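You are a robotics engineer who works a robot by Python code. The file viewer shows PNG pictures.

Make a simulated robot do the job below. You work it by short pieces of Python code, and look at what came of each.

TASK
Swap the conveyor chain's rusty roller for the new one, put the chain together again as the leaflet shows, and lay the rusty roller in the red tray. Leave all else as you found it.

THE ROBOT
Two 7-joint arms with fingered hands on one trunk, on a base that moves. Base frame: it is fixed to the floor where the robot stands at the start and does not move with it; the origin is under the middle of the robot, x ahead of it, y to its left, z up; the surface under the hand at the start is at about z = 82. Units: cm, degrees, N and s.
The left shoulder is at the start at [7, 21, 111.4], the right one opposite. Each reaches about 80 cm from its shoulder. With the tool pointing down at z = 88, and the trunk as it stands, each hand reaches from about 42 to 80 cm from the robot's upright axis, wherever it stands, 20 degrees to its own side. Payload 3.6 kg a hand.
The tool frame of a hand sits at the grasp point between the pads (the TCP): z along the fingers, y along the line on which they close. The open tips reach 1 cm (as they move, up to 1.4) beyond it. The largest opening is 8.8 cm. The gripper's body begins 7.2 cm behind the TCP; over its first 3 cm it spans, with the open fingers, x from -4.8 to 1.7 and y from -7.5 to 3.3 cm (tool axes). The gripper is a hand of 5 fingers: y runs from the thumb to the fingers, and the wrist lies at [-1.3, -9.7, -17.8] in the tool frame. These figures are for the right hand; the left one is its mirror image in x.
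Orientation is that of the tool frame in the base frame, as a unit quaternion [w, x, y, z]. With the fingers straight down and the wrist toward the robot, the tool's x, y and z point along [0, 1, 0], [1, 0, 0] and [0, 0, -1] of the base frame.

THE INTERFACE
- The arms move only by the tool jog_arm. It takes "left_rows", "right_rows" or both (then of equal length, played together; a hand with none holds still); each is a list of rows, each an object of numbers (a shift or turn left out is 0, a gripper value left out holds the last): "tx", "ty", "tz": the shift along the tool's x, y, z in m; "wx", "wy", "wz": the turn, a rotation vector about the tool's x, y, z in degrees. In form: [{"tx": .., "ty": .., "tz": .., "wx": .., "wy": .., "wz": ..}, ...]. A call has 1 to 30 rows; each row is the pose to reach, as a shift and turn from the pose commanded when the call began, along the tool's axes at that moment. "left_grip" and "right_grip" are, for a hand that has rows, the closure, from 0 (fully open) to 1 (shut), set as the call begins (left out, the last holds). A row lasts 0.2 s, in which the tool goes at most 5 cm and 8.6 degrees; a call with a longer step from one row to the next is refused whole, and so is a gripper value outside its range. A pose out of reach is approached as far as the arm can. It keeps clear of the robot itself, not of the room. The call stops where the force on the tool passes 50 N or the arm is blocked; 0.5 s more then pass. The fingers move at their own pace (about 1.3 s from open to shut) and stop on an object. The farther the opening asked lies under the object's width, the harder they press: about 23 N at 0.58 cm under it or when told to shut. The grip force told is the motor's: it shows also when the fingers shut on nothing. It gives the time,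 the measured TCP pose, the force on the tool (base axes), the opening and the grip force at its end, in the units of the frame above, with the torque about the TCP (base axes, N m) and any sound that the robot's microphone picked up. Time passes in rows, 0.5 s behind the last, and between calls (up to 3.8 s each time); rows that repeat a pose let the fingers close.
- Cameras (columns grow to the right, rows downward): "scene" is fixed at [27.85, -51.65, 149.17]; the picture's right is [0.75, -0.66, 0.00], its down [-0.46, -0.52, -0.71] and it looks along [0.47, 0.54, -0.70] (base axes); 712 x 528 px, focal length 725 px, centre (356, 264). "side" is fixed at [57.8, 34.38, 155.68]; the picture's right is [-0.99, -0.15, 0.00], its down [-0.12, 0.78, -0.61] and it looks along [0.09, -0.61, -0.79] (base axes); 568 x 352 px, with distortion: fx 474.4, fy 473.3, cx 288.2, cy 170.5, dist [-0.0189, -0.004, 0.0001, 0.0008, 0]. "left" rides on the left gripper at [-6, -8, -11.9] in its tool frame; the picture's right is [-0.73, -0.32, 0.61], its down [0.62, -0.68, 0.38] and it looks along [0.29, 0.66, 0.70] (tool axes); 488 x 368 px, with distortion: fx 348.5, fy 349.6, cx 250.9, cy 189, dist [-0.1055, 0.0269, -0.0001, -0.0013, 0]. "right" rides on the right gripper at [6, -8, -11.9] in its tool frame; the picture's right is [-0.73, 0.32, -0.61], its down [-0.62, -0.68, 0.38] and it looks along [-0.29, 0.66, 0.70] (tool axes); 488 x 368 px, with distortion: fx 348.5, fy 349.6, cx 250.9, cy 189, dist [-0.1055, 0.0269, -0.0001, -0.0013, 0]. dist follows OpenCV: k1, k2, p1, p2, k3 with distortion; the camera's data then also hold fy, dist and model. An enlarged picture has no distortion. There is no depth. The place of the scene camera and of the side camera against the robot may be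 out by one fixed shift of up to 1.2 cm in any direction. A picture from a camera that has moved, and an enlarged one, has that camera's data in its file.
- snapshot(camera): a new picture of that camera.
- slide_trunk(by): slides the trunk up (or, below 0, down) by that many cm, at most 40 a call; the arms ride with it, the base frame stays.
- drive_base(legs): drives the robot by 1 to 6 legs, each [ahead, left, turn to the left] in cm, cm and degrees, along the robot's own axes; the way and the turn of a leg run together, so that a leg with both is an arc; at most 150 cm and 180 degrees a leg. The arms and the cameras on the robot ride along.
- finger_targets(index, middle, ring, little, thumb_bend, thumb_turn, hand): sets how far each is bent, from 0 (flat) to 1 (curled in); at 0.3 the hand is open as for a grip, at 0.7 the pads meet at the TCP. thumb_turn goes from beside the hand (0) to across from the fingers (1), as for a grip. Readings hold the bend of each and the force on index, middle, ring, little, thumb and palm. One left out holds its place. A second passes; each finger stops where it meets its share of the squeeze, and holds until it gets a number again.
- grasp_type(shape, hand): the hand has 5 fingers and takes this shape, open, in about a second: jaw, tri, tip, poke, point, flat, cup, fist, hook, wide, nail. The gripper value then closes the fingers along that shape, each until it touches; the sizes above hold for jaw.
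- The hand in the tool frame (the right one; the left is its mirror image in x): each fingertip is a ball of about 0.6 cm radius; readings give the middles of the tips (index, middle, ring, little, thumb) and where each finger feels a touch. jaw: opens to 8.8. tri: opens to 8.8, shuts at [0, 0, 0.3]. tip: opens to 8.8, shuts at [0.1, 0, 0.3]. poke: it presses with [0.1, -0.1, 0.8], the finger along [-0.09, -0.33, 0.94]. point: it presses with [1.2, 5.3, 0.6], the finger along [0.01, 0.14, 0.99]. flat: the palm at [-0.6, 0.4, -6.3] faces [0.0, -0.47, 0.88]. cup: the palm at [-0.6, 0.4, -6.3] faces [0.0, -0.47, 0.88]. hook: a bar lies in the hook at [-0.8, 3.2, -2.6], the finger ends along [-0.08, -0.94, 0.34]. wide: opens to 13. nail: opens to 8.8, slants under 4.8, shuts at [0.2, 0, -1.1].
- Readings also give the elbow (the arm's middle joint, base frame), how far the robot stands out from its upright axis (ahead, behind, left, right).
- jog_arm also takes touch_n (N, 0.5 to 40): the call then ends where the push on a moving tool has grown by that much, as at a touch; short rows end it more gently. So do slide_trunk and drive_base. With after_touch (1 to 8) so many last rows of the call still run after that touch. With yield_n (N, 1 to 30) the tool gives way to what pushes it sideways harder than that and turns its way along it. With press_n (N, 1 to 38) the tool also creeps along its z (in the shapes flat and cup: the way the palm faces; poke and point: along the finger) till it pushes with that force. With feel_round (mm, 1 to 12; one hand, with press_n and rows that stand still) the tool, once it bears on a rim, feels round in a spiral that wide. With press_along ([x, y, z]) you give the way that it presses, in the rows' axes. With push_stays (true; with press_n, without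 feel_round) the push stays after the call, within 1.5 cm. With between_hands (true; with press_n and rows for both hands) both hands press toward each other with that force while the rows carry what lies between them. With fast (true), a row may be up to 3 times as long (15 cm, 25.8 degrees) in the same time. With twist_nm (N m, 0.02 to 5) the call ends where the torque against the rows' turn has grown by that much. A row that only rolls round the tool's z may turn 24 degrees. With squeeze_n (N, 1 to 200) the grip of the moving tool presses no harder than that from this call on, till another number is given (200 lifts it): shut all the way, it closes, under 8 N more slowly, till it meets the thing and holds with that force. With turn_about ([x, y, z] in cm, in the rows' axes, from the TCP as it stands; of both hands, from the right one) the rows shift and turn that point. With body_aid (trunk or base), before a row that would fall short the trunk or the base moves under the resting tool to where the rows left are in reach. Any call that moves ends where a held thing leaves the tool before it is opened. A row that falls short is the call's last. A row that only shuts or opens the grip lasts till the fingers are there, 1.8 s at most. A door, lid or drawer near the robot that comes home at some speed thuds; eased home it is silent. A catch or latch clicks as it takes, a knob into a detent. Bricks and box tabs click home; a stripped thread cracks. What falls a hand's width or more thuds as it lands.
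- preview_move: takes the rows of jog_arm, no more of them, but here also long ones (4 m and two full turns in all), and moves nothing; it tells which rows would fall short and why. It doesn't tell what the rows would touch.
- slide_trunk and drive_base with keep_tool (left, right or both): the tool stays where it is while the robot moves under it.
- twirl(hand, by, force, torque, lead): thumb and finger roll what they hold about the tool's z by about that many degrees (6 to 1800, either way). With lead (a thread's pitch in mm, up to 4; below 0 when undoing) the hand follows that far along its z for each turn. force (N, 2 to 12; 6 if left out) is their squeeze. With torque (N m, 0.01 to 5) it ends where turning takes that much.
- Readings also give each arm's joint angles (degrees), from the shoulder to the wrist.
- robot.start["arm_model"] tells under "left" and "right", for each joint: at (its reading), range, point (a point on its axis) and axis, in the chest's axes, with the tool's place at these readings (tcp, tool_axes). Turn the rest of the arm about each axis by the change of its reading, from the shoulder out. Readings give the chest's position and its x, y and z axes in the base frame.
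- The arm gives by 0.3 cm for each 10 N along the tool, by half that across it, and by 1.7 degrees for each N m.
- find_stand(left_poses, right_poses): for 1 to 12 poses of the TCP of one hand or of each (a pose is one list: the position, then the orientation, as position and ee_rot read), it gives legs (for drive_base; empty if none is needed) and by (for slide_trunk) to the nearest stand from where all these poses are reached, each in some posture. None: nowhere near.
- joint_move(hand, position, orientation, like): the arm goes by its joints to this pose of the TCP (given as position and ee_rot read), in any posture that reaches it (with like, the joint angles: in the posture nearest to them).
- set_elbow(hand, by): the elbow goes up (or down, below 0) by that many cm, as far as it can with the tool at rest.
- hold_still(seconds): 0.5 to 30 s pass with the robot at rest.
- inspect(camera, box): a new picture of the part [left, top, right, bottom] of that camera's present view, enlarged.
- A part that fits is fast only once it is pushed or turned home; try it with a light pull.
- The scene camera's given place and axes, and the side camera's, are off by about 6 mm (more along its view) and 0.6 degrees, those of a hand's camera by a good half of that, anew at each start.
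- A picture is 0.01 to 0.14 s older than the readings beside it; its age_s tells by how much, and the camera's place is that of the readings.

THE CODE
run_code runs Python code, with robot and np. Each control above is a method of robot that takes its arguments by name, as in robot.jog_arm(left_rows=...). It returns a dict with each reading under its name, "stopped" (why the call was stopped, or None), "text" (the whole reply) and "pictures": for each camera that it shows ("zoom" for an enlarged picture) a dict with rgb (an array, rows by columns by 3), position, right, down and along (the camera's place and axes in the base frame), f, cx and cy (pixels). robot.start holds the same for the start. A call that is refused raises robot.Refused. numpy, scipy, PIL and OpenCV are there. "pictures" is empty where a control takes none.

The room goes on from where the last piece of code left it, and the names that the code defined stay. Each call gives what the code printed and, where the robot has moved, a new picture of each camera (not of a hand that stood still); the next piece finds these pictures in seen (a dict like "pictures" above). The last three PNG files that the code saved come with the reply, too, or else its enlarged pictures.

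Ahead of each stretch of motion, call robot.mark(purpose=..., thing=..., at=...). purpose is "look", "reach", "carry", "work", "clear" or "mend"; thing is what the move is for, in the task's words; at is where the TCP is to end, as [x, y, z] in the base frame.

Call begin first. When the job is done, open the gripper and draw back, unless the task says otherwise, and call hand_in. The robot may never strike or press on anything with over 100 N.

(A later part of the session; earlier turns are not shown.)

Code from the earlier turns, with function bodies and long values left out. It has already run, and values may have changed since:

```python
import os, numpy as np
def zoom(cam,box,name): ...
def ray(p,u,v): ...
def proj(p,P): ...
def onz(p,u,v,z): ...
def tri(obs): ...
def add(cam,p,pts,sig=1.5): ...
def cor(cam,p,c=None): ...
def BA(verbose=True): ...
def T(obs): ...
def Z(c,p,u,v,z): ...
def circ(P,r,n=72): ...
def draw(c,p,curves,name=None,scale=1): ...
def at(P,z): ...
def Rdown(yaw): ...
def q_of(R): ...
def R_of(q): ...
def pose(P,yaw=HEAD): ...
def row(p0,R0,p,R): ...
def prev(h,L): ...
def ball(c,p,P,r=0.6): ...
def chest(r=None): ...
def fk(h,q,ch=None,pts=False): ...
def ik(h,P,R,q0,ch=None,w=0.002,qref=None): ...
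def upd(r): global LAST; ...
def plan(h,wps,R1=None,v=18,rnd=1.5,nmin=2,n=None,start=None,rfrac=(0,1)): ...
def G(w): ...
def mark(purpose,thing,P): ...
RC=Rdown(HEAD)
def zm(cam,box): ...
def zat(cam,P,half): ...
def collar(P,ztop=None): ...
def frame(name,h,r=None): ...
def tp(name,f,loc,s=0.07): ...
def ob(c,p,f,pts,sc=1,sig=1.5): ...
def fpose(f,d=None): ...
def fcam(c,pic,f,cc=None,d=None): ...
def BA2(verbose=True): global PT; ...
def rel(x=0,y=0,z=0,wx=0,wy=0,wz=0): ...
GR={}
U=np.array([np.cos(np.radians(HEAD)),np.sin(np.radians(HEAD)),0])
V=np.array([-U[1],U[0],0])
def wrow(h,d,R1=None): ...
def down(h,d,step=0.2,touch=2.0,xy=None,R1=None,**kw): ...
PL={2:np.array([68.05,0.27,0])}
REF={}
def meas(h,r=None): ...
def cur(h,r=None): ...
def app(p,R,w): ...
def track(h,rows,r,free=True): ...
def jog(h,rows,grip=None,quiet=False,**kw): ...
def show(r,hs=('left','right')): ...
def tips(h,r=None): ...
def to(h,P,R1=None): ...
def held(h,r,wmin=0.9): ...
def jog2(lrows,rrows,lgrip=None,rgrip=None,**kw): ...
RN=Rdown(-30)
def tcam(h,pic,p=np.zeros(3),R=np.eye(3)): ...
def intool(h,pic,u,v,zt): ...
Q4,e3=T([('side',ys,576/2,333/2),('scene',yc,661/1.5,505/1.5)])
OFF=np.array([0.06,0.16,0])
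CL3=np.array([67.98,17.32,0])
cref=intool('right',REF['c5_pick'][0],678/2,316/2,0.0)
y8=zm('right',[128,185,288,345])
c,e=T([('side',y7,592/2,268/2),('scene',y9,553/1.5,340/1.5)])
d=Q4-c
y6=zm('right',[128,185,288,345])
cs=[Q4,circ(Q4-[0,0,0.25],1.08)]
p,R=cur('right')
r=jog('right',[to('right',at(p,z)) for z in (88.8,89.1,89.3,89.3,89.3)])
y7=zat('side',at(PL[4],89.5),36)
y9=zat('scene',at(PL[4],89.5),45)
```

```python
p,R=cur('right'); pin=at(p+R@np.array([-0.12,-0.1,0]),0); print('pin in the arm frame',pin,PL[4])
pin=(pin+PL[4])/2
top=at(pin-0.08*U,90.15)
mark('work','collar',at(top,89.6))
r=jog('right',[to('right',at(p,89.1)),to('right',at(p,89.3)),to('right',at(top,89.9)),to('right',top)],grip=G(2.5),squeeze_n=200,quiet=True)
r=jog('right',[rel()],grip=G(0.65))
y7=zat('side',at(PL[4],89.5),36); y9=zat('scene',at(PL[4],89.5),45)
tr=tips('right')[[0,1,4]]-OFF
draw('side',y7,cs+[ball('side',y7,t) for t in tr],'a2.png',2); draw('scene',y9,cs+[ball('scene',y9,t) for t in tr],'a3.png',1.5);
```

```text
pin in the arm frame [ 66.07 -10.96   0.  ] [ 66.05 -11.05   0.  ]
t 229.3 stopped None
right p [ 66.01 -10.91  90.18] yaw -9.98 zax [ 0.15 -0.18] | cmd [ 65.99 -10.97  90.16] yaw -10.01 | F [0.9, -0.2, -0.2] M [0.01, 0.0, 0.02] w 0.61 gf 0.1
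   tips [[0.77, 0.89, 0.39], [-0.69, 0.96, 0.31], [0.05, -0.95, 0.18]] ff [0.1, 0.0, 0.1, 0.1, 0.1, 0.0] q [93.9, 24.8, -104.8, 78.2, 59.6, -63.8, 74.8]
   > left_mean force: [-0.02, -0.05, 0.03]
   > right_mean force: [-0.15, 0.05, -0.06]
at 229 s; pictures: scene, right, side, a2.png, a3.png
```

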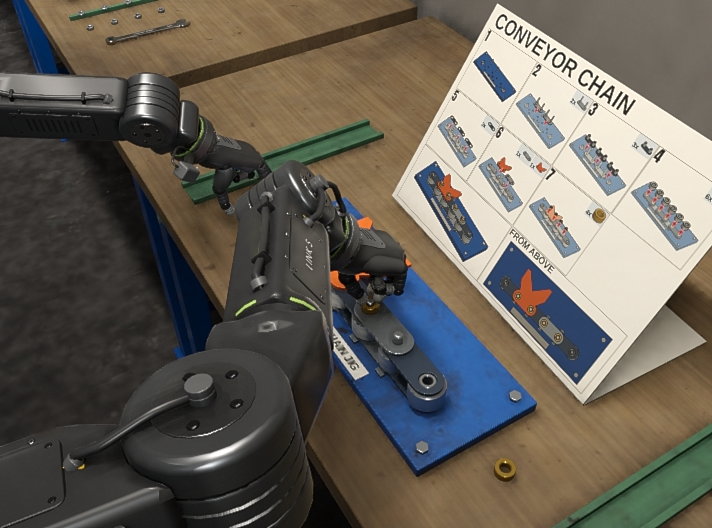

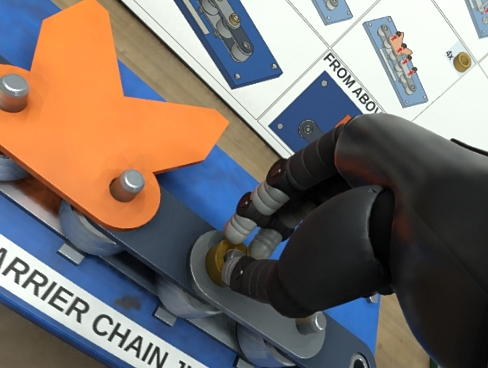

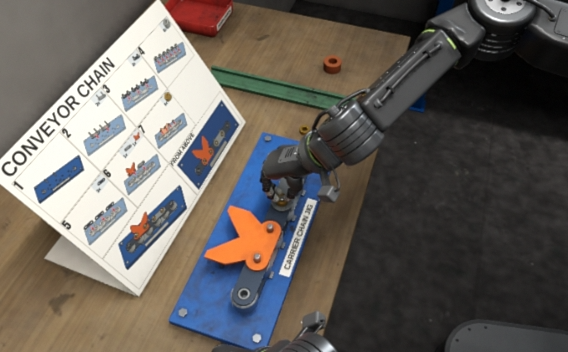

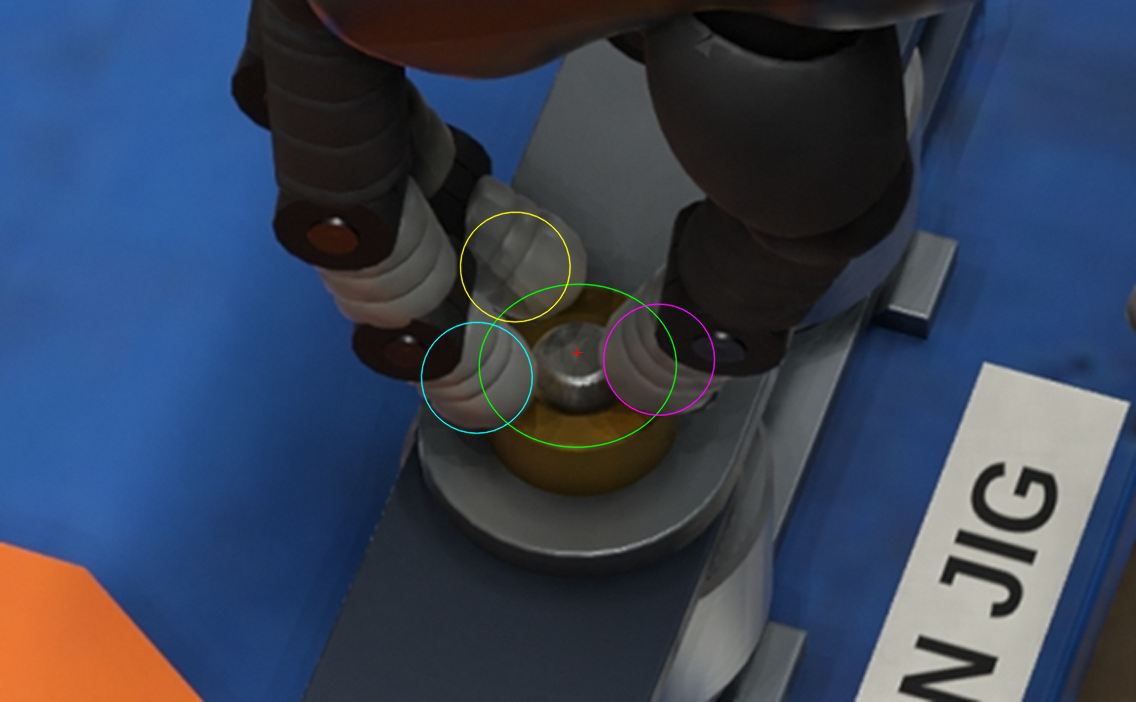

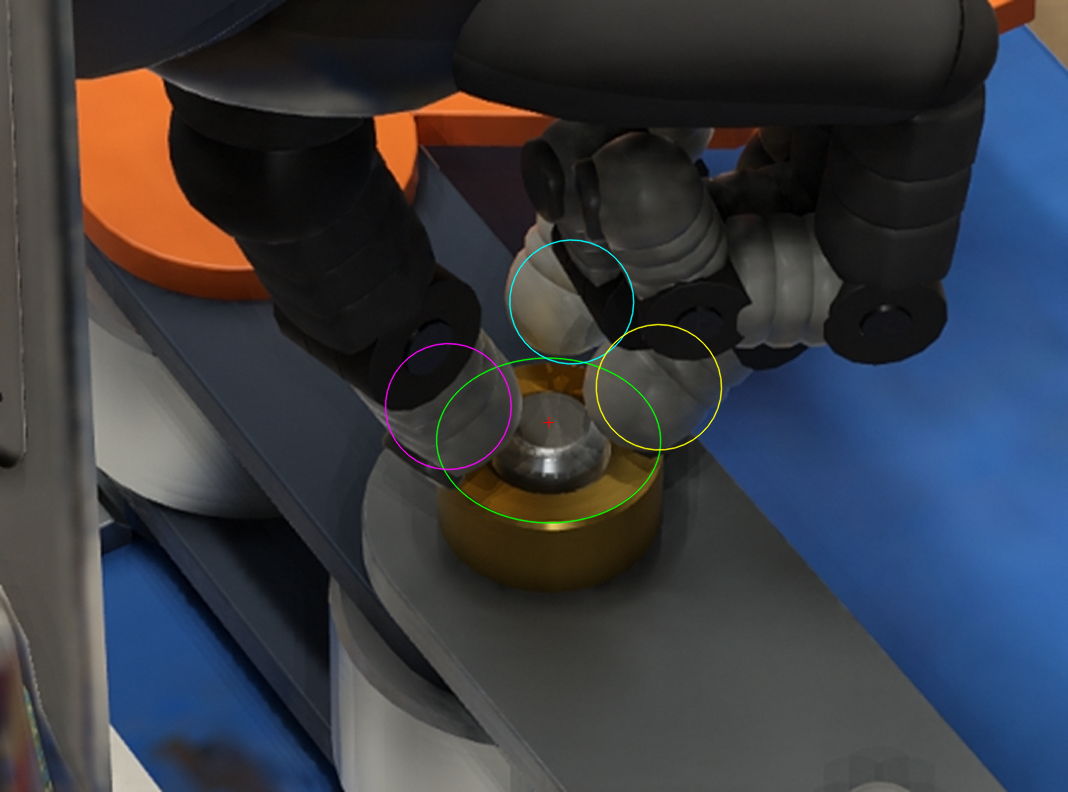

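```python
print(cur('right'), meas('right'))
print(cur('left'), meas('left'))
zm('right',[128,185,288,345]); zat('side',at(PL[4],89.5),36); zat('scene',at(PL[4],89.5),45)
```

```text
(array([ 65.99, -10.97,  90.16]), array([[ 0.17,  0.98,  0.  ],
       [ 0.98, -0.17, -0.  ],
       [-0.  ,  0.  , -1.  ]])) (array([ 66.01, -10.91,  90.18]), array([[ 0.17,  0.98,  0.  ],
       [ 0.98, -0.17, -0.  ],
       [-0.  ,  0.  , -1.  ]]))
(array([68.  , 17.32, 84.98]), array([[ 0.17,  0.98,  0.  ],
       [ 0.98, -0.17, -0.  ],
       [ 0.  ,  0.  , -1.  ]])) (array([68.04, 17.3 , 84.96]), array([[ 0.17,  0.98,  0.01],
       [ 0.98, -0.17, -0.  ],
       [ 0.  ,  0.01, -1.  ]]))
at 229 s; pictures: 344_zoom.png, 345_zoom.png, 346_zoom.png
```

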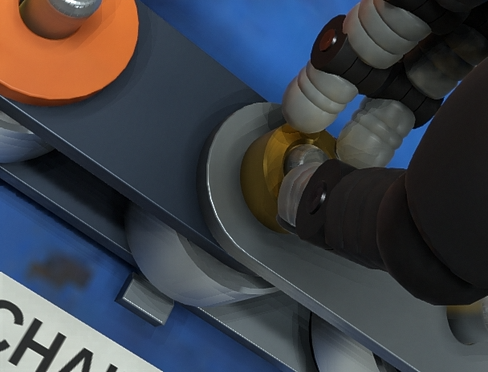

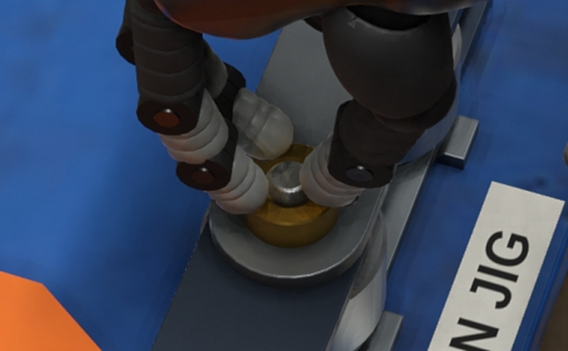

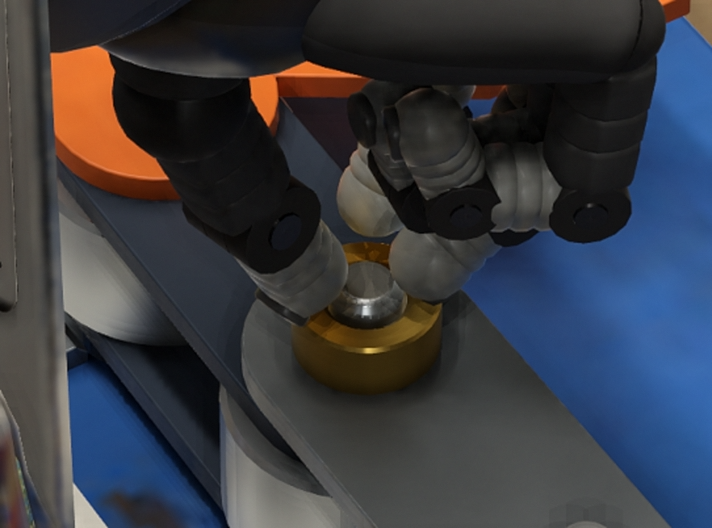

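```python
mark('work','snap collar on the new roller\'s pin',(65.99,-10.97,89.6))
r=down('right',1.1,step=0.11,touch=15)
print(r['text'][-900:])
zm('right',[128,185,288,345]); zat('side',at(PL[4],89.5),36); zat('scene',at(PL[4],89.5),45)
```

```text
t 231.9 stopped stopped in row 10 (right hand): the force on the tool changed by as much as was asked; the commanded pose now lies on the row's line, as far along as the tool got
right p [ 66.06 -10.99  89.95] yaw -9.82 zax [ 0.22 -0.26] | cmd [ 65.99 -10.97  89.95] yaw -10.01 | F [-0.3, -0.4, 6.3] M [-0.09, -0.08, 0.01] w 0.15 gf 0.1
   tips [[0.77, 0.89, 0.39], [-0.65, 0.87, 0.36], [-0.02, -0.92, 0.24]] ff [0.1, 6.2, 0.1, 0.1, 0.0, 0.0] q [93.5, 24.6, -104.5, 77.7, 59.2, -63.7, 74.5]
   > right_touch: [-, [-0.93, 0.63, 1.01], -, -, -]
   > heard: snap
right_grasp_force: 0.1
right_shape: tri
right_bend: [0.66, 0.68, 0.95, 0.96, 0.69, 1.0]
right_finger forces: [0.1, 6.2, 0.1, 0.1, 0.0, 0.0]
right_fingertips: [[0.77, 0.89, 0.39], [-0.65, 0.87, 0.36], [-2.11, -0.63, -4.65], [-2.99, -0.66, -5.21], [-0.02, -0.92, 0.24]]
right_touch: [-, [-0.93, 0.63, 1.01], -, -, -]
right_joint angles: [93.5, 24.6, -104.5, 77.7, 59.2, -63.7, 74.5]
right_elbow: [35.94, -30.83, 113.93]
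right joints allow a turn about the tool's z of: [60.0, -90.0]
trunk travel left (down, up): [-66.2, 27.8]
robot x, y, heading: [-0.24, -0.07, -0.1]
stands out: [73.5, 26.7, 42.3, 38.6]
chest position: [0.34, 0.06, 112.75]
chest axes: [[1.0, -0.0002, -0.0029], [0.0002, 1.0, -0.0003], [0.0029, 0.0003, 1.0]]
heard: snap
stopped in row 10 (right hand): the force on the tool changed by as much as was asked; the commanded pose now lies on the row's line, as far along as the tool got
at 232 s; pictures: scene, right, side, 348_zoom.png, 349_zoom.png, 350_zoom.png
```

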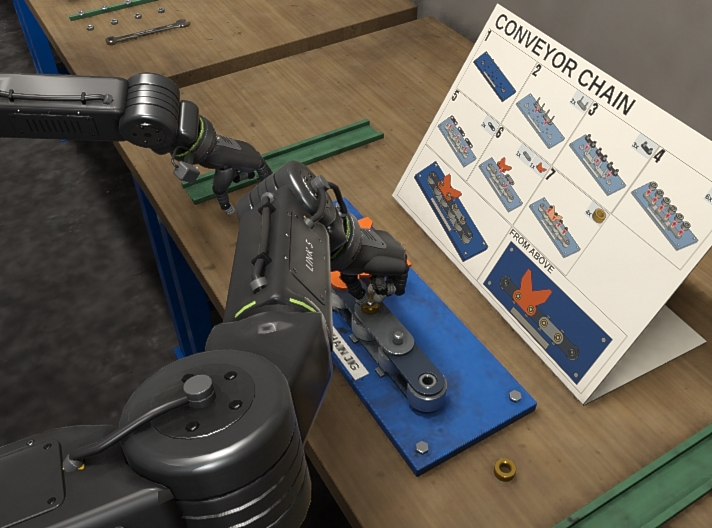

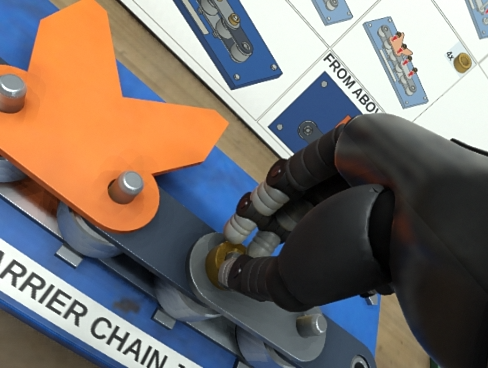

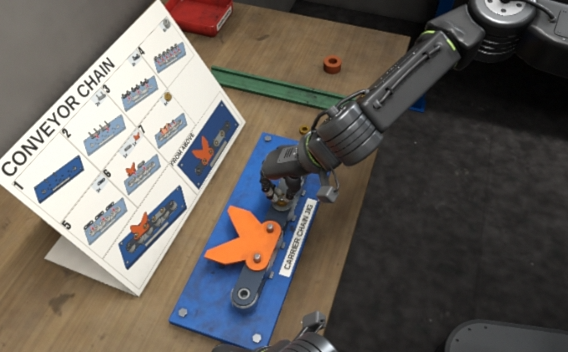

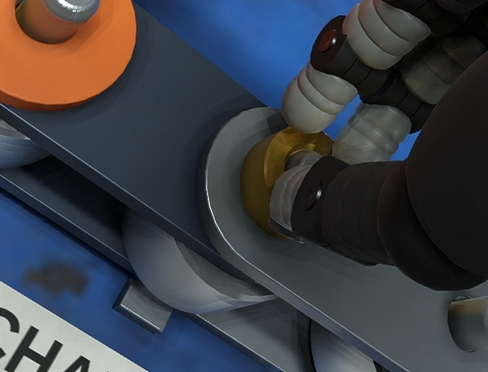

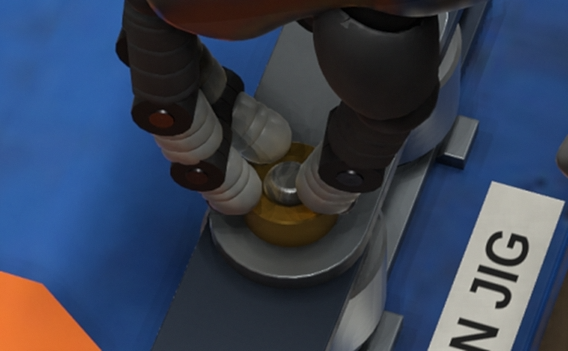

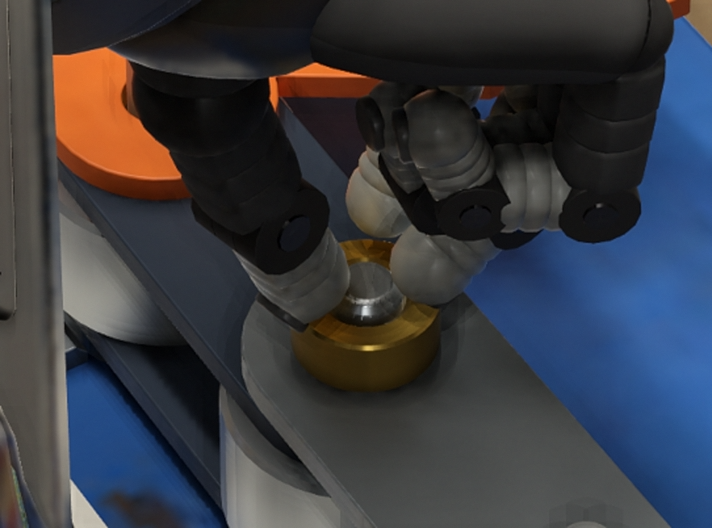

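```python
P=np.array([64.78,-33.27,84.9])
mark('reach','snap collar for pin 5',(P[0],P[1],83.2))
p,_=cur('right')
rows=plan('right',[at(p,92.3),np.array([65.0,-25,92.0]),at(P,88.5),P],RC,v=18,rnd=1.2)
r=jog('right',rows,grip=G(3.3),squeeze_n=200)
z1=zm('right',[128,185,288,345]); z2=zat('side',at(P,83.5),36); z3=zat('scene',at(P,83.5),45)
```

```text
t 235.5 stopped None
right p [ 64.84 -33.2   84.67] yaw -9.82 zax [ 0.15 -0.18] | cmd [ 64.79 -33.26  84.87] yaw -10.00 | F [0.0, 0.1, 0.0] M [-0.02, 0.0, 0.0] w 3.17 gf 0.0
   tips [[0.81, 2.14, 0.46], [-0.66, 2.2, 0.38], [-0.07, -2.29, 0.15]] ff [0.1, 0.0, 0.0, 0.1, 0.0, 0.0] q [87.1, 50.6, -104.6, 78.1, 61.1, -46.3, 53.4]
at 236 s; pictures: scene, right, side, 353_zoom.png, 354_zoom.png, 355_zoom.png
```

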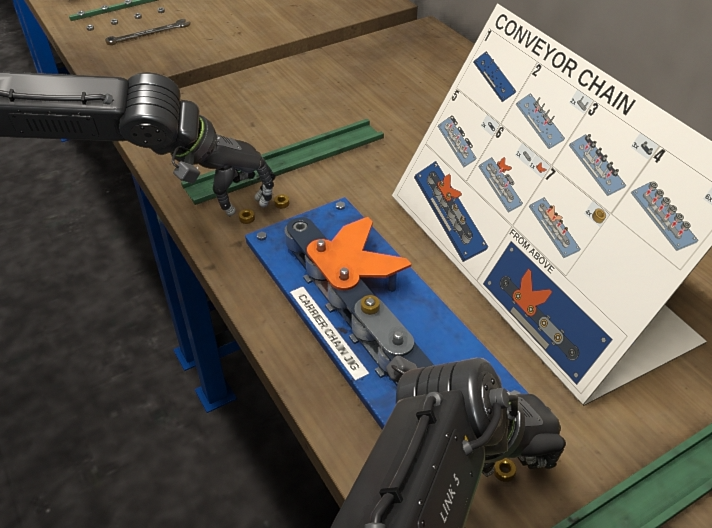

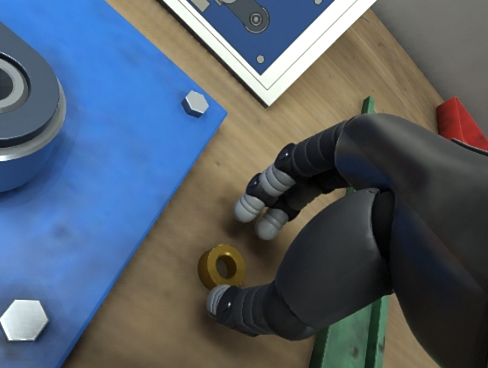

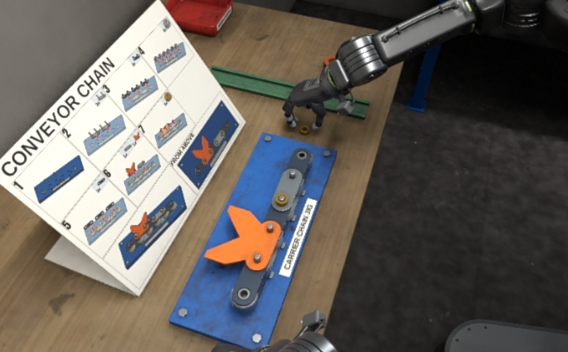

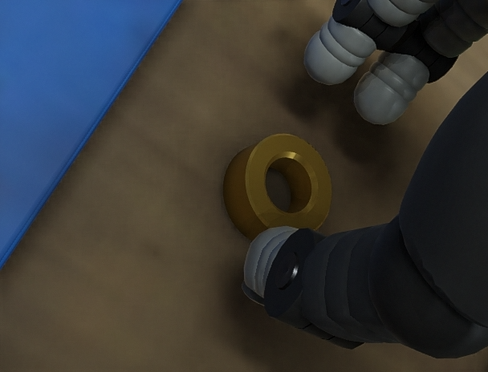

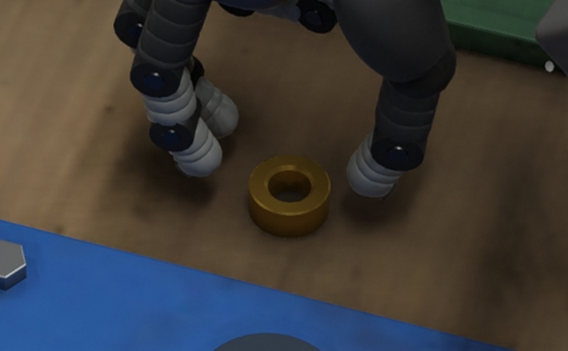

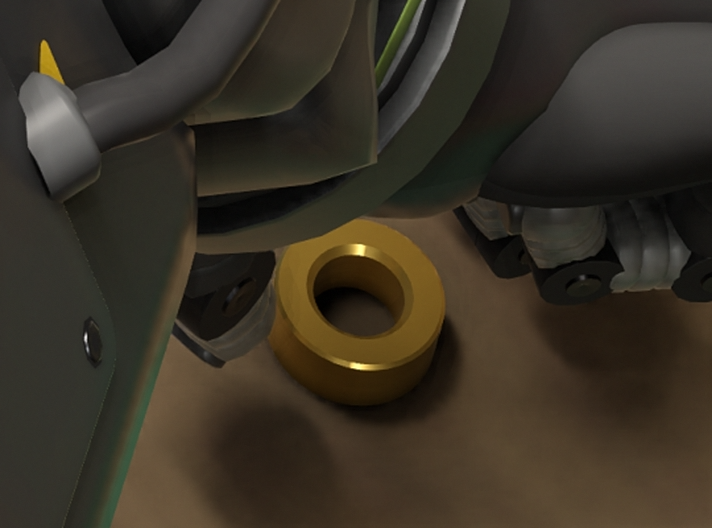

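```python
print(T([('side',z2,289.5,183),('scene',z3,360,292)]))
print(Z('right',z1,288,182,83.15), Z('side',z2,289.5,183,83.3), Z('scene',z3,360,292,83.3))
print(intool('right',z1,288,182,84.75-83.15))
zz=zat('scene',at(PL[4],89.0),45); zs=zat('side',at(PL[4],89.0),36)
```

```text
(array([ 64.71, -33.42,  83.2 ]), [0.01, 0.01])
[ 64.96 -33.3   83.15] [ 64.7  -33.33  83.3 ] [ 64.65 -33.45  83.3 ]
[-0.07 -0.    1.6 ]
at 236 s; pictures: 357_zoom.png, 358_zoom.png
```

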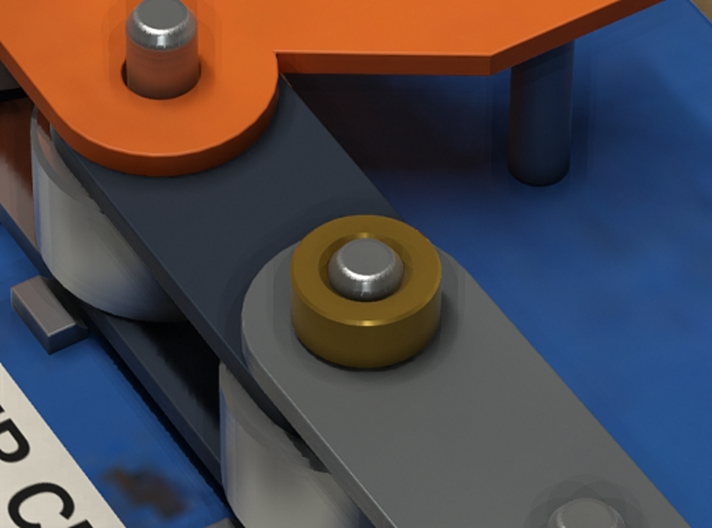

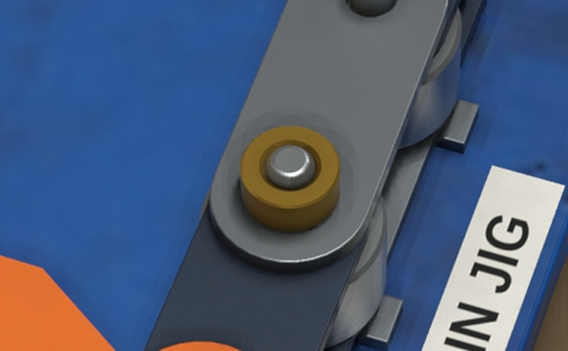

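```python
p,_=cur('right')
P=np.array([64.79,-33.29,83.3])
r=jog('right',plan('right',[P],RC,n=4))
print(meas('right')[0])
if r['stopped'] is None and abs(r['right_contact_force'][2])<3:
    r=jog('right',[rel()]*4,grip=1.0,squeeze_n=12)
    print(r.get('right_touch'))
z1=zm('right',[128,185,288,345]); z2=zat('side',at(P,83.5),36); z3=zat('scene',at(P,83.5),45)
```

```text
t 236.7 stopped None
right p [ 64.83 -33.28  83.1 ] yaw -9.82 zax [ 0.07 -0.09] | cmd [ 64.8  -33.29  83.27] yaw -10.00 | F [-0.5, 0.0, 0.1] M [0.0, 0.02, 0.03] w 3.17 gf 0.1
   tips [[0.81, 2.14, 0.46], [-0.66, 2.2, 0.38], [-0.07, -2.29, 0.15]] ff [0.0, 0.1, 0.0, 0.0, 0.0, 0.0] q [85.9, 49.9, -105.9, 76.9, 60.1, -44.1, 54.8]
[ 64.83 -33.28  83.1 ]
t 239.1 stopped None
right p [ 64.84 -33.28  83.12] yaw -9.82 zax [ 0.15 -0.18] | cmd [ 64.8  -33.29  83.25] yaw -9.97 | F [-0.5, 1.2, 0.6] M [0.0, -0.03, -0.04] w 1.13 gf 11.0
   tips [[0.7, 0.89, 0.4], [-0.69, 1.09, 0.39], [-0.01, -1.62, 0.23]] ff [4.4, 5.8, 0.0, 0.0, 9.5, 0.0] q [85.9, 49.9, -105.9, 76.9, 60.1, -44.1, 54.8]
   > left_mean force: [0.05, 0.13, -0.12]
   > right_mean force: [0.18, 0.35, 0.06]
   > right_touch: [[0.58, 0.51, 0.26], [-0.6, 0.81, 0.45], -, -, [-0.08, -1.24, 0.24]]
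[[0.58, 0.51, 0.26], [-0.6, 0.81, 0.45], None, None, [-0.08, -1.24, 0.24]]
at 239 s; pictures: scene, right, side, 361_zoom.png, 362_zoom.png, 363_zoom.png
```

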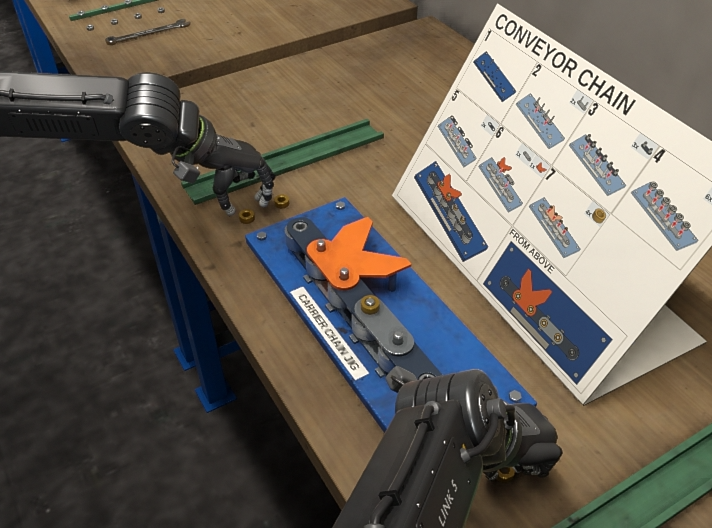

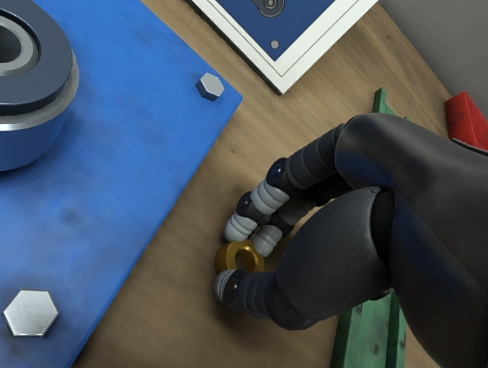

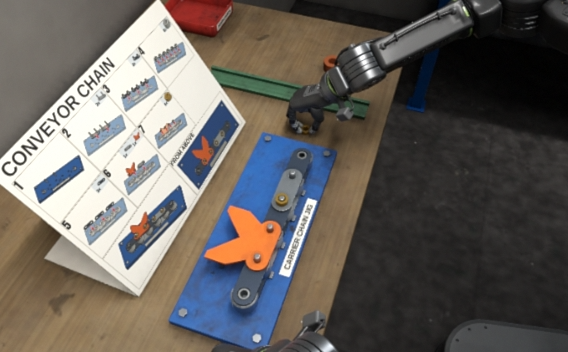

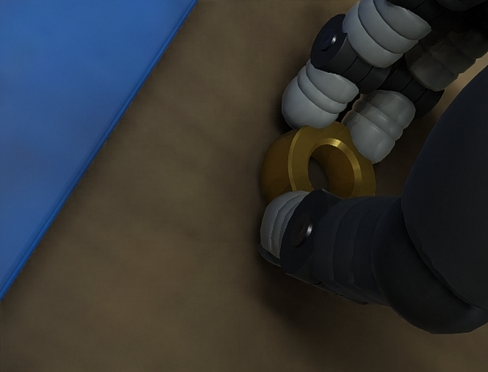

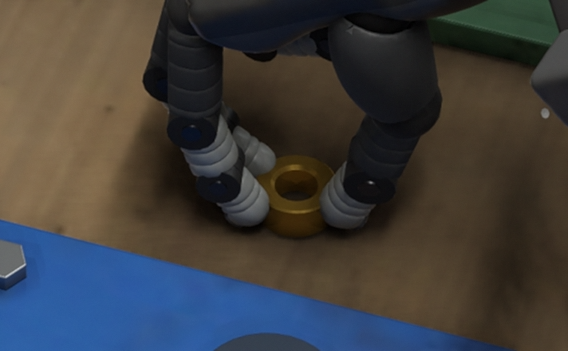

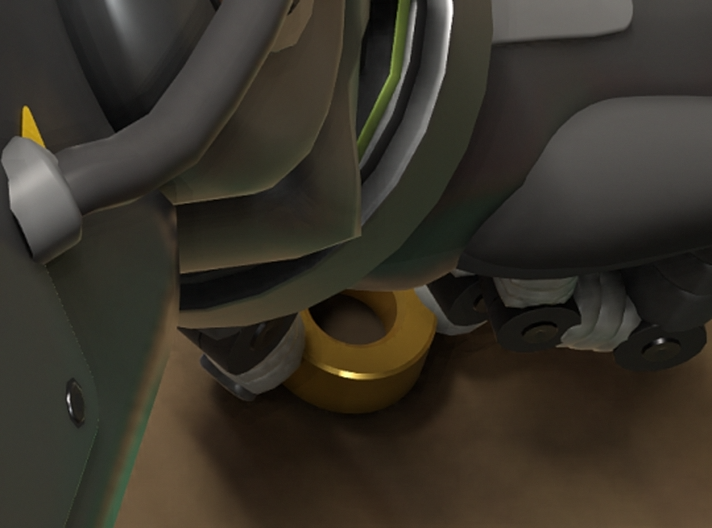

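```python
P=at(PL[5]+0.2*U+np.array([0,0.08,0]),90.8)
mark('carry','snap collar onto pin 5',at(P,89.1))
p,_=cur('right')
rows=plan('right',[at(p,88.5),np.array([64.9,-28,91.8]),at(P,92.2),P],RC,v=16,rnd=1.0)
r=jog('right',rows)
z1=zm('right',[128,185,288,345]); z2=zat('side',at(PL[5],89.5),36); z3=zat('scene',at(PL[5],89.5),45)
```

```text
t 242.8 stopped None
right p [ 65.22 -16.75  90.79] yaw -9.98 zax [-0.47  0.2 ] | cmd [ 65.24 -16.68  90.8 ] yaw -10.02 | F [-0.3, -0.2, -0.6] M [0.02, -0.02, -0.02] w 1.12 gf 11.6
   tips [[0.72, 0.92, 0.26], [-0.86, 1.07, 0.42], [0.03, -1.53, 0.18]] ff [4.7, 6.9, 0.0, 0.1, 11.1, 0.1] q [94.5, 34.0, -103.9, 83.3, 60.1, -62.6, 70.4]
   > right_touch: [[0.48, 0.44, 0.23], [-0.72, 0.82, 0.39], -, -, [-0.11, -1.13, 0.39]]
at 243 s; pictures: scene, right, side, 366_zoom.png, 367_zoom.png, 368_zoom.png
```

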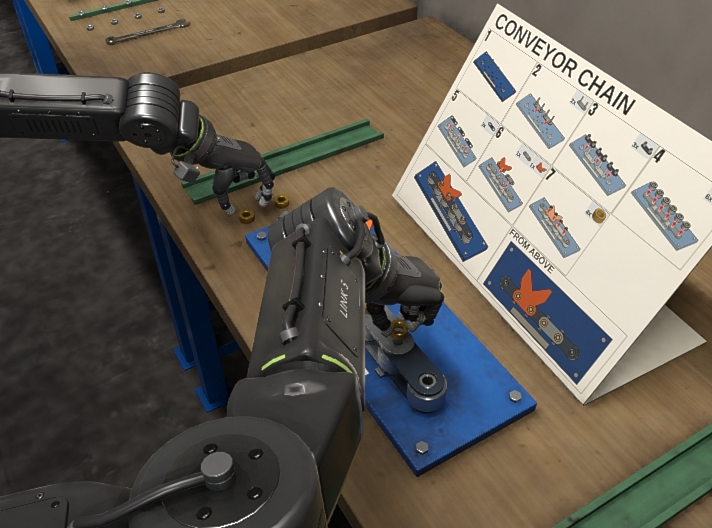

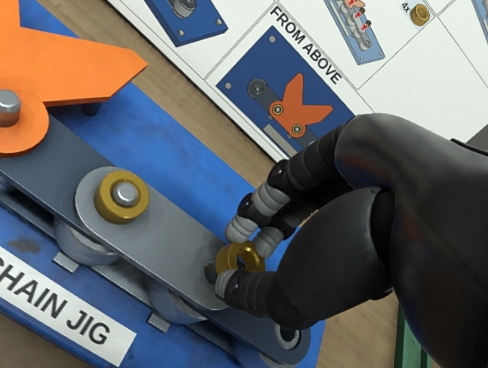

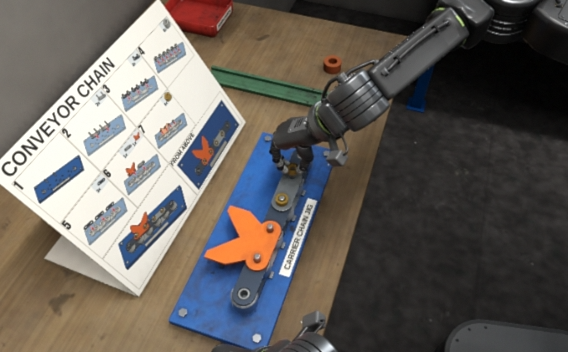

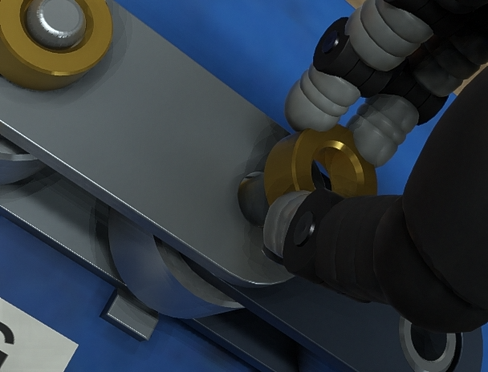

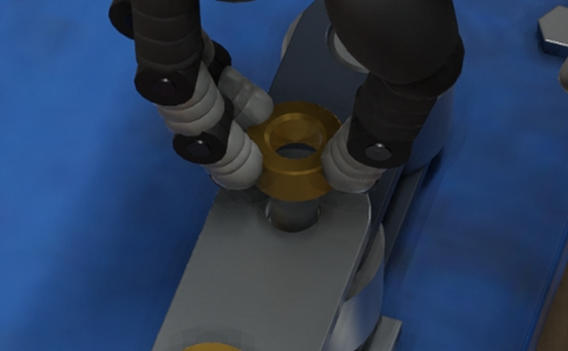

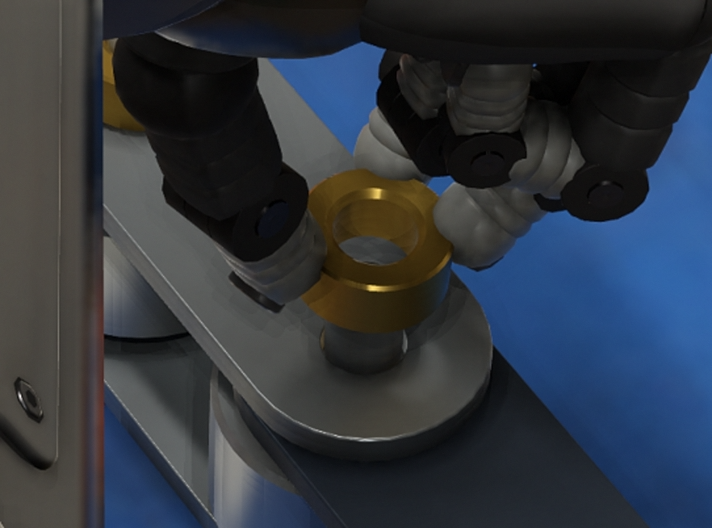

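```python
C,e=T([('side',z2,295,135),('scene',z3,376,227)]); print(C,e)
Q5=np.array([64.96,-16.86,89.43]); print(C-Q5)
def colcur(C): return [circ(C,1.08),circ(C,0.66),circ(C-[0,0,1.0],1.08)]
def pincur(Q): return [circ(Q-[0,0,1.25],0.5),circ(Q-[0,0,1.25],0.6)]
draw('side',z2,colcur(C)+pincur(Q5),'a1.png',2); draw('scene',z3,colcur(C)+pincur(Q5),'a2.png',2);
```

```text
[ 64.97 -17.05  90.72] [0.01, 0.01]
[ 0.01 -0.19  1.29]
at 243 s; pictures: a1.png, a2.png
```

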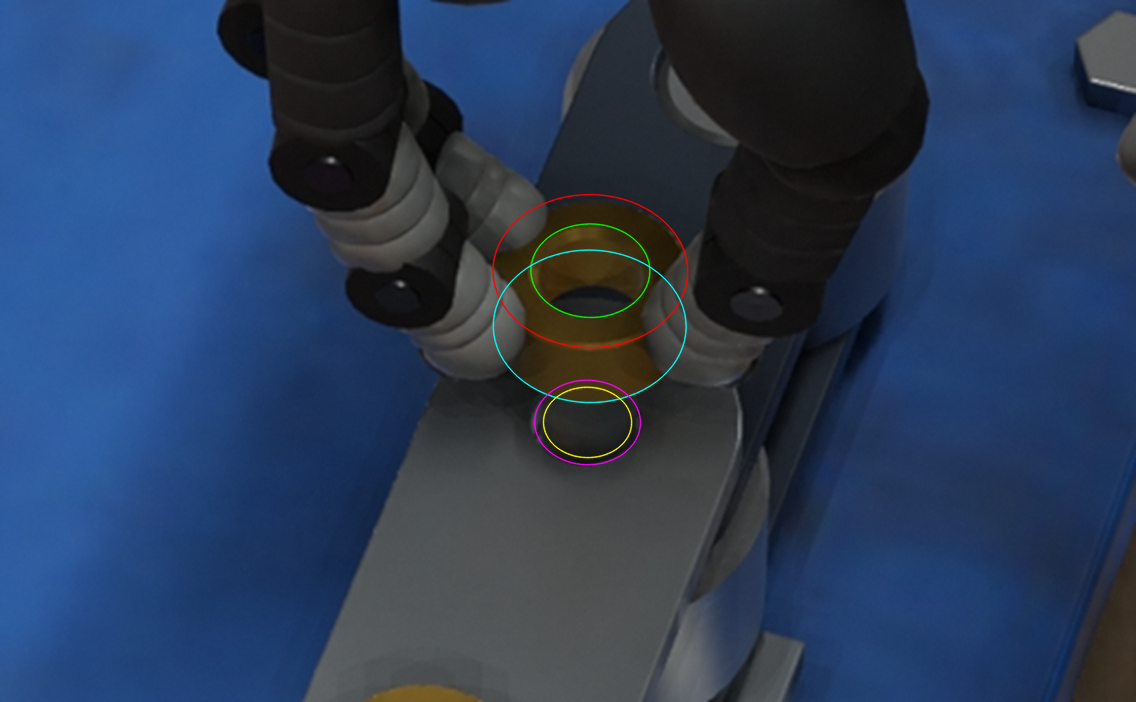

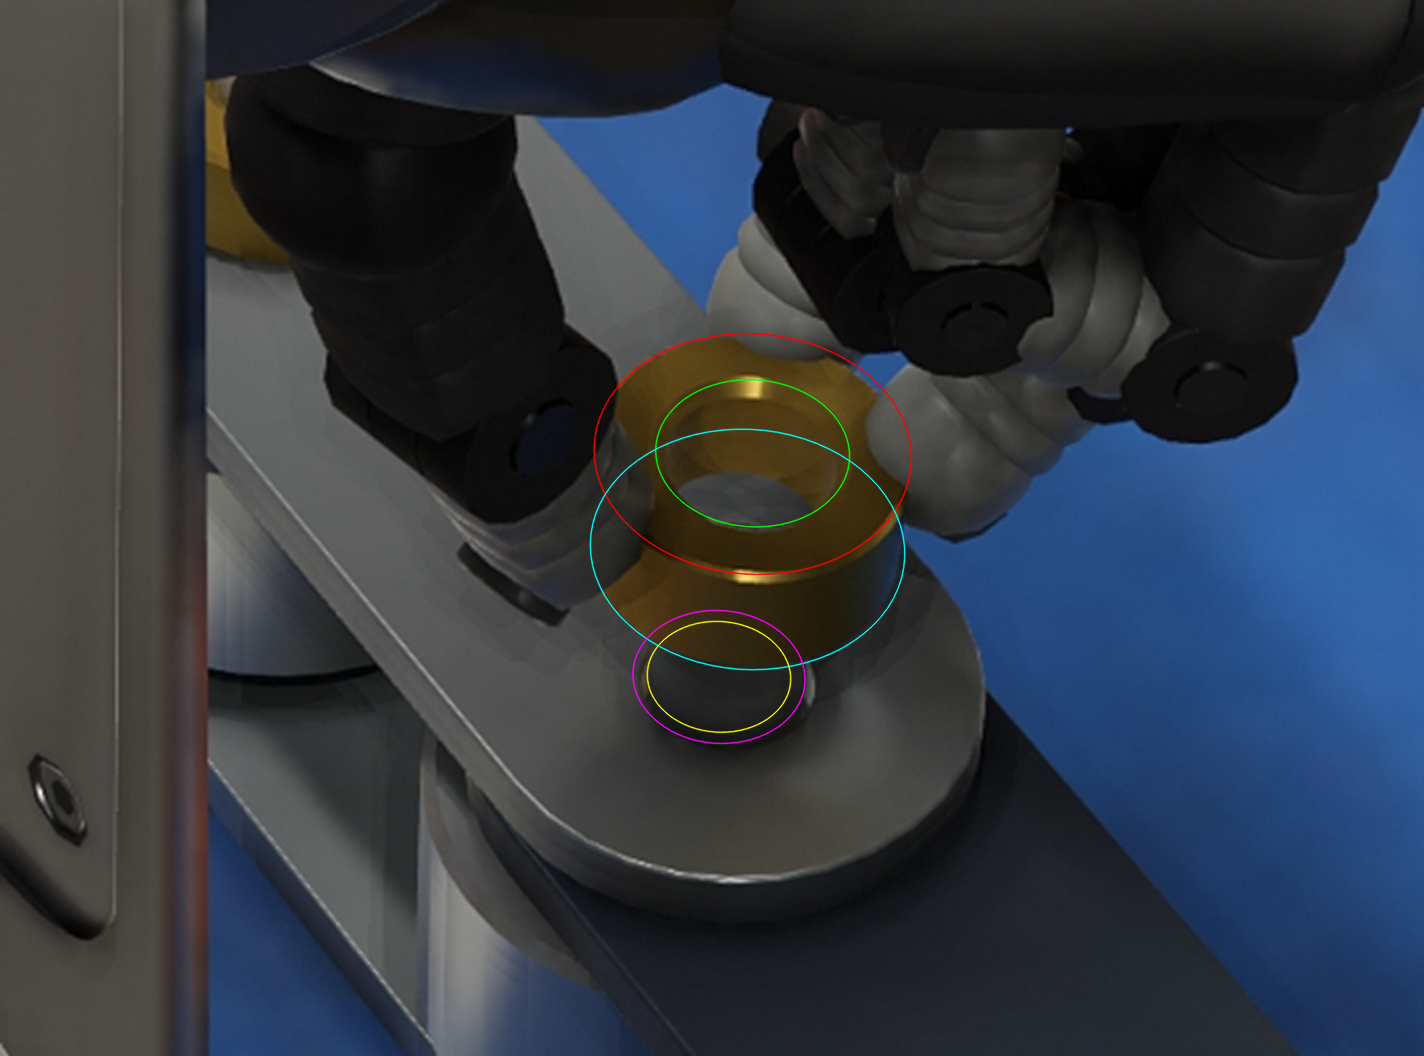

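```python
p,_=cur('right')
xy=p[:2]+np.array([0.0,0.15])
r=down('right',1.3,step=0.2,touch=4,xy=xy)
if r['stopped'] is None:
    mark('work','snap collar on pin 5',at(PL[5],89.1))
    r=down('right',0.95,step=0.12,touch=14)
    print(r.get('heard'), r.get('right_touch'))
z1=zm('right',[128,185,288,345]); z2=zat('side',at(PL[5],89.5),36); z3=zat('scene',at(PL[5],89.5),45)
```

```text
t 244.7 stopped None
right p [ 65.22 -16.59  89.37] yaw -9.98 zax [-0.47  0.2 ] | cmd [ 65.24 -16.54  89.48] yaw -10.02 | F [1.3, -0.1, -0.3] M [-0.05, -0.02, -0.03] w 1.11 gf 11.9
   tips [[0.69, 0.86, 0.32], [-0.86, 1.07, 0.42], [-0.02, -1.47, 0.32]] ff [5.4, 6.7, 0.0, 0.1, 10.7, 0.0] q [93.1, 33.6, -104.1, 83.0, 58.7, -61.8, 71.3]
   > right_touch: [[0.5, 0.58, 0.23], [-0.66, 0.82, 0.47], -, -, [-0.09, -1.05, 0.24]]
t 246.5 stopped None
right p [ 65.31 -16.62  88.97] yaw -9.98 zax [-0.15  0.18] | cmd [ 65.24 -16.54  88.53] yaw -10.02 | F [-0.1, -0.2, 9.8] M [-0.06, 0.0, -0.02] w 1.13 gf 11.8
   tips [[0.69, 0.86, 0.32], [-0.81, 1.11, 0.33], [-0.02, -1.47, 0.32]] ff [5.3, 8.6, 0.0, 0.0, 13.1, 0.1] q [92.4, 33.5, -104.1, 82.5, 58.1, -61.1, 71.4]
   > right_touch: [[0.45, 0.54, 0.32], [-0.66, 0.84, 0.26], -, -, [-0.09, -1.27, 0.16]]
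   > heard: snap
snap [[0.45, 0.54, 0.32], [-0.66, 0.84, 0.26], None, None, [-0.09, -1.27, 0.16]]
at 247 s; pictures: scene, right, side, 372_zoom.png, 373_zoom.png, 374_zoom.png
```

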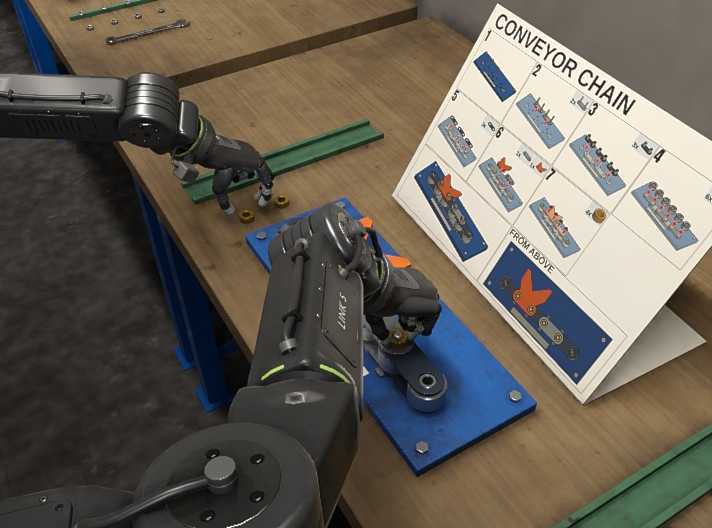

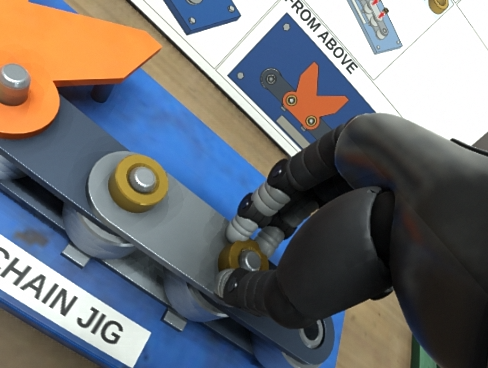

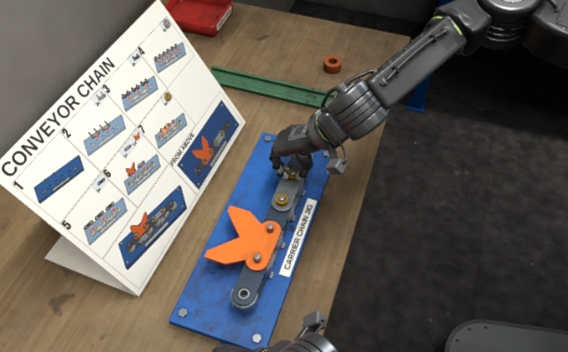

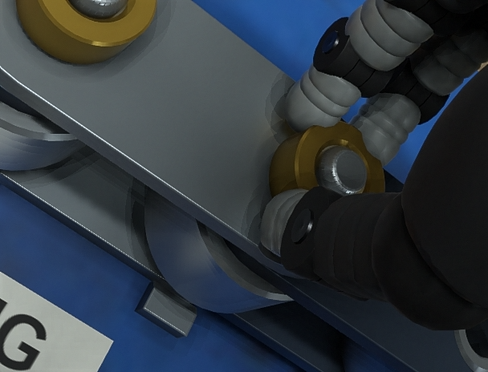

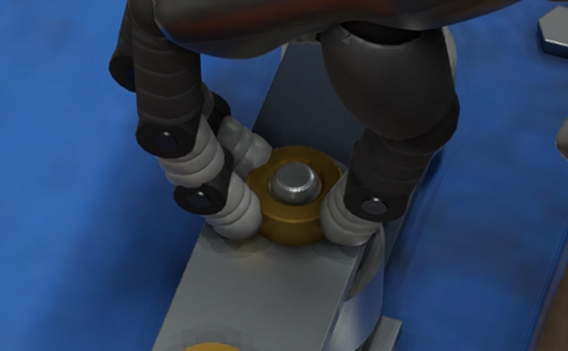

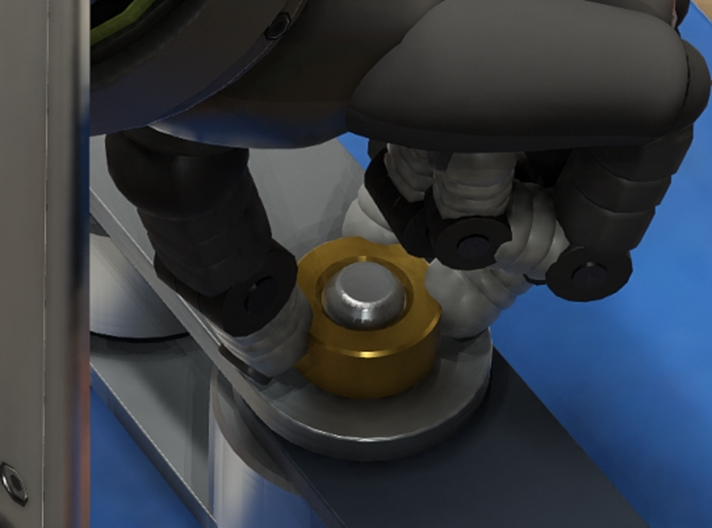

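```python
p,R=cur('right')
Pr=at(GR['r_set'][0],87.2)
mark('clear','snap collar on pin 5',at(p,92.5))
p1=at(p,89.1)
rows=[to('right',at(p,88.9)),to('right',p1),to('right',p1+[0,0,0.1])]
# the rest of the way, as rows from the same starting pose
rest=plan('right',[at(p,92.6),np.array([63.5,-35,92.6]),at(Pr,90.5),Pr],RN,v=20,rnd=1.3,start=(p1+[0,0,0.1],R),rfrac=(0.15,0.9))
rows+=[row(p,R,*app(p1+[0,0,0.1],R,w)) for w in rest]
print(len(rows))
r=jog('right',rows,grip=G(5.9),squeeze_n=200)
print(r.get('heard'))
zl=zm('left',[200,185,360,345]); z2=zat('side',at(PL[5],89.5)+2.8*V,50); z3=zat('scene',at(CL3,83.5),45)
```

```text
20
t 251.8 stopped None
right p [ 60.95 -54.56  87.06] yaw -30.10 zax [-0.27  0.24] | cmd [ 61.   -54.52  87.18] yaw -30.01 | F [-0.1, -0.5, -0.1] M [-0.04, -0.01, 0.0] w 5.98 gf 0.0
   tips [[0.73, 3.5, 0.33], [-0.68, 3.47, 0.45], [0.01, -3.67, 0.32]] ff [0.0, 0.0, 0.0, 0.0, 0.0, 0.0] q [92.0, 62.7, -109.0, 62.3, 75.1, -44.3, 41.0]
None
at 252 s; pictures: scene, right, side, 377_zoom.png, 378_zoom.png, 379_zoom.png
```

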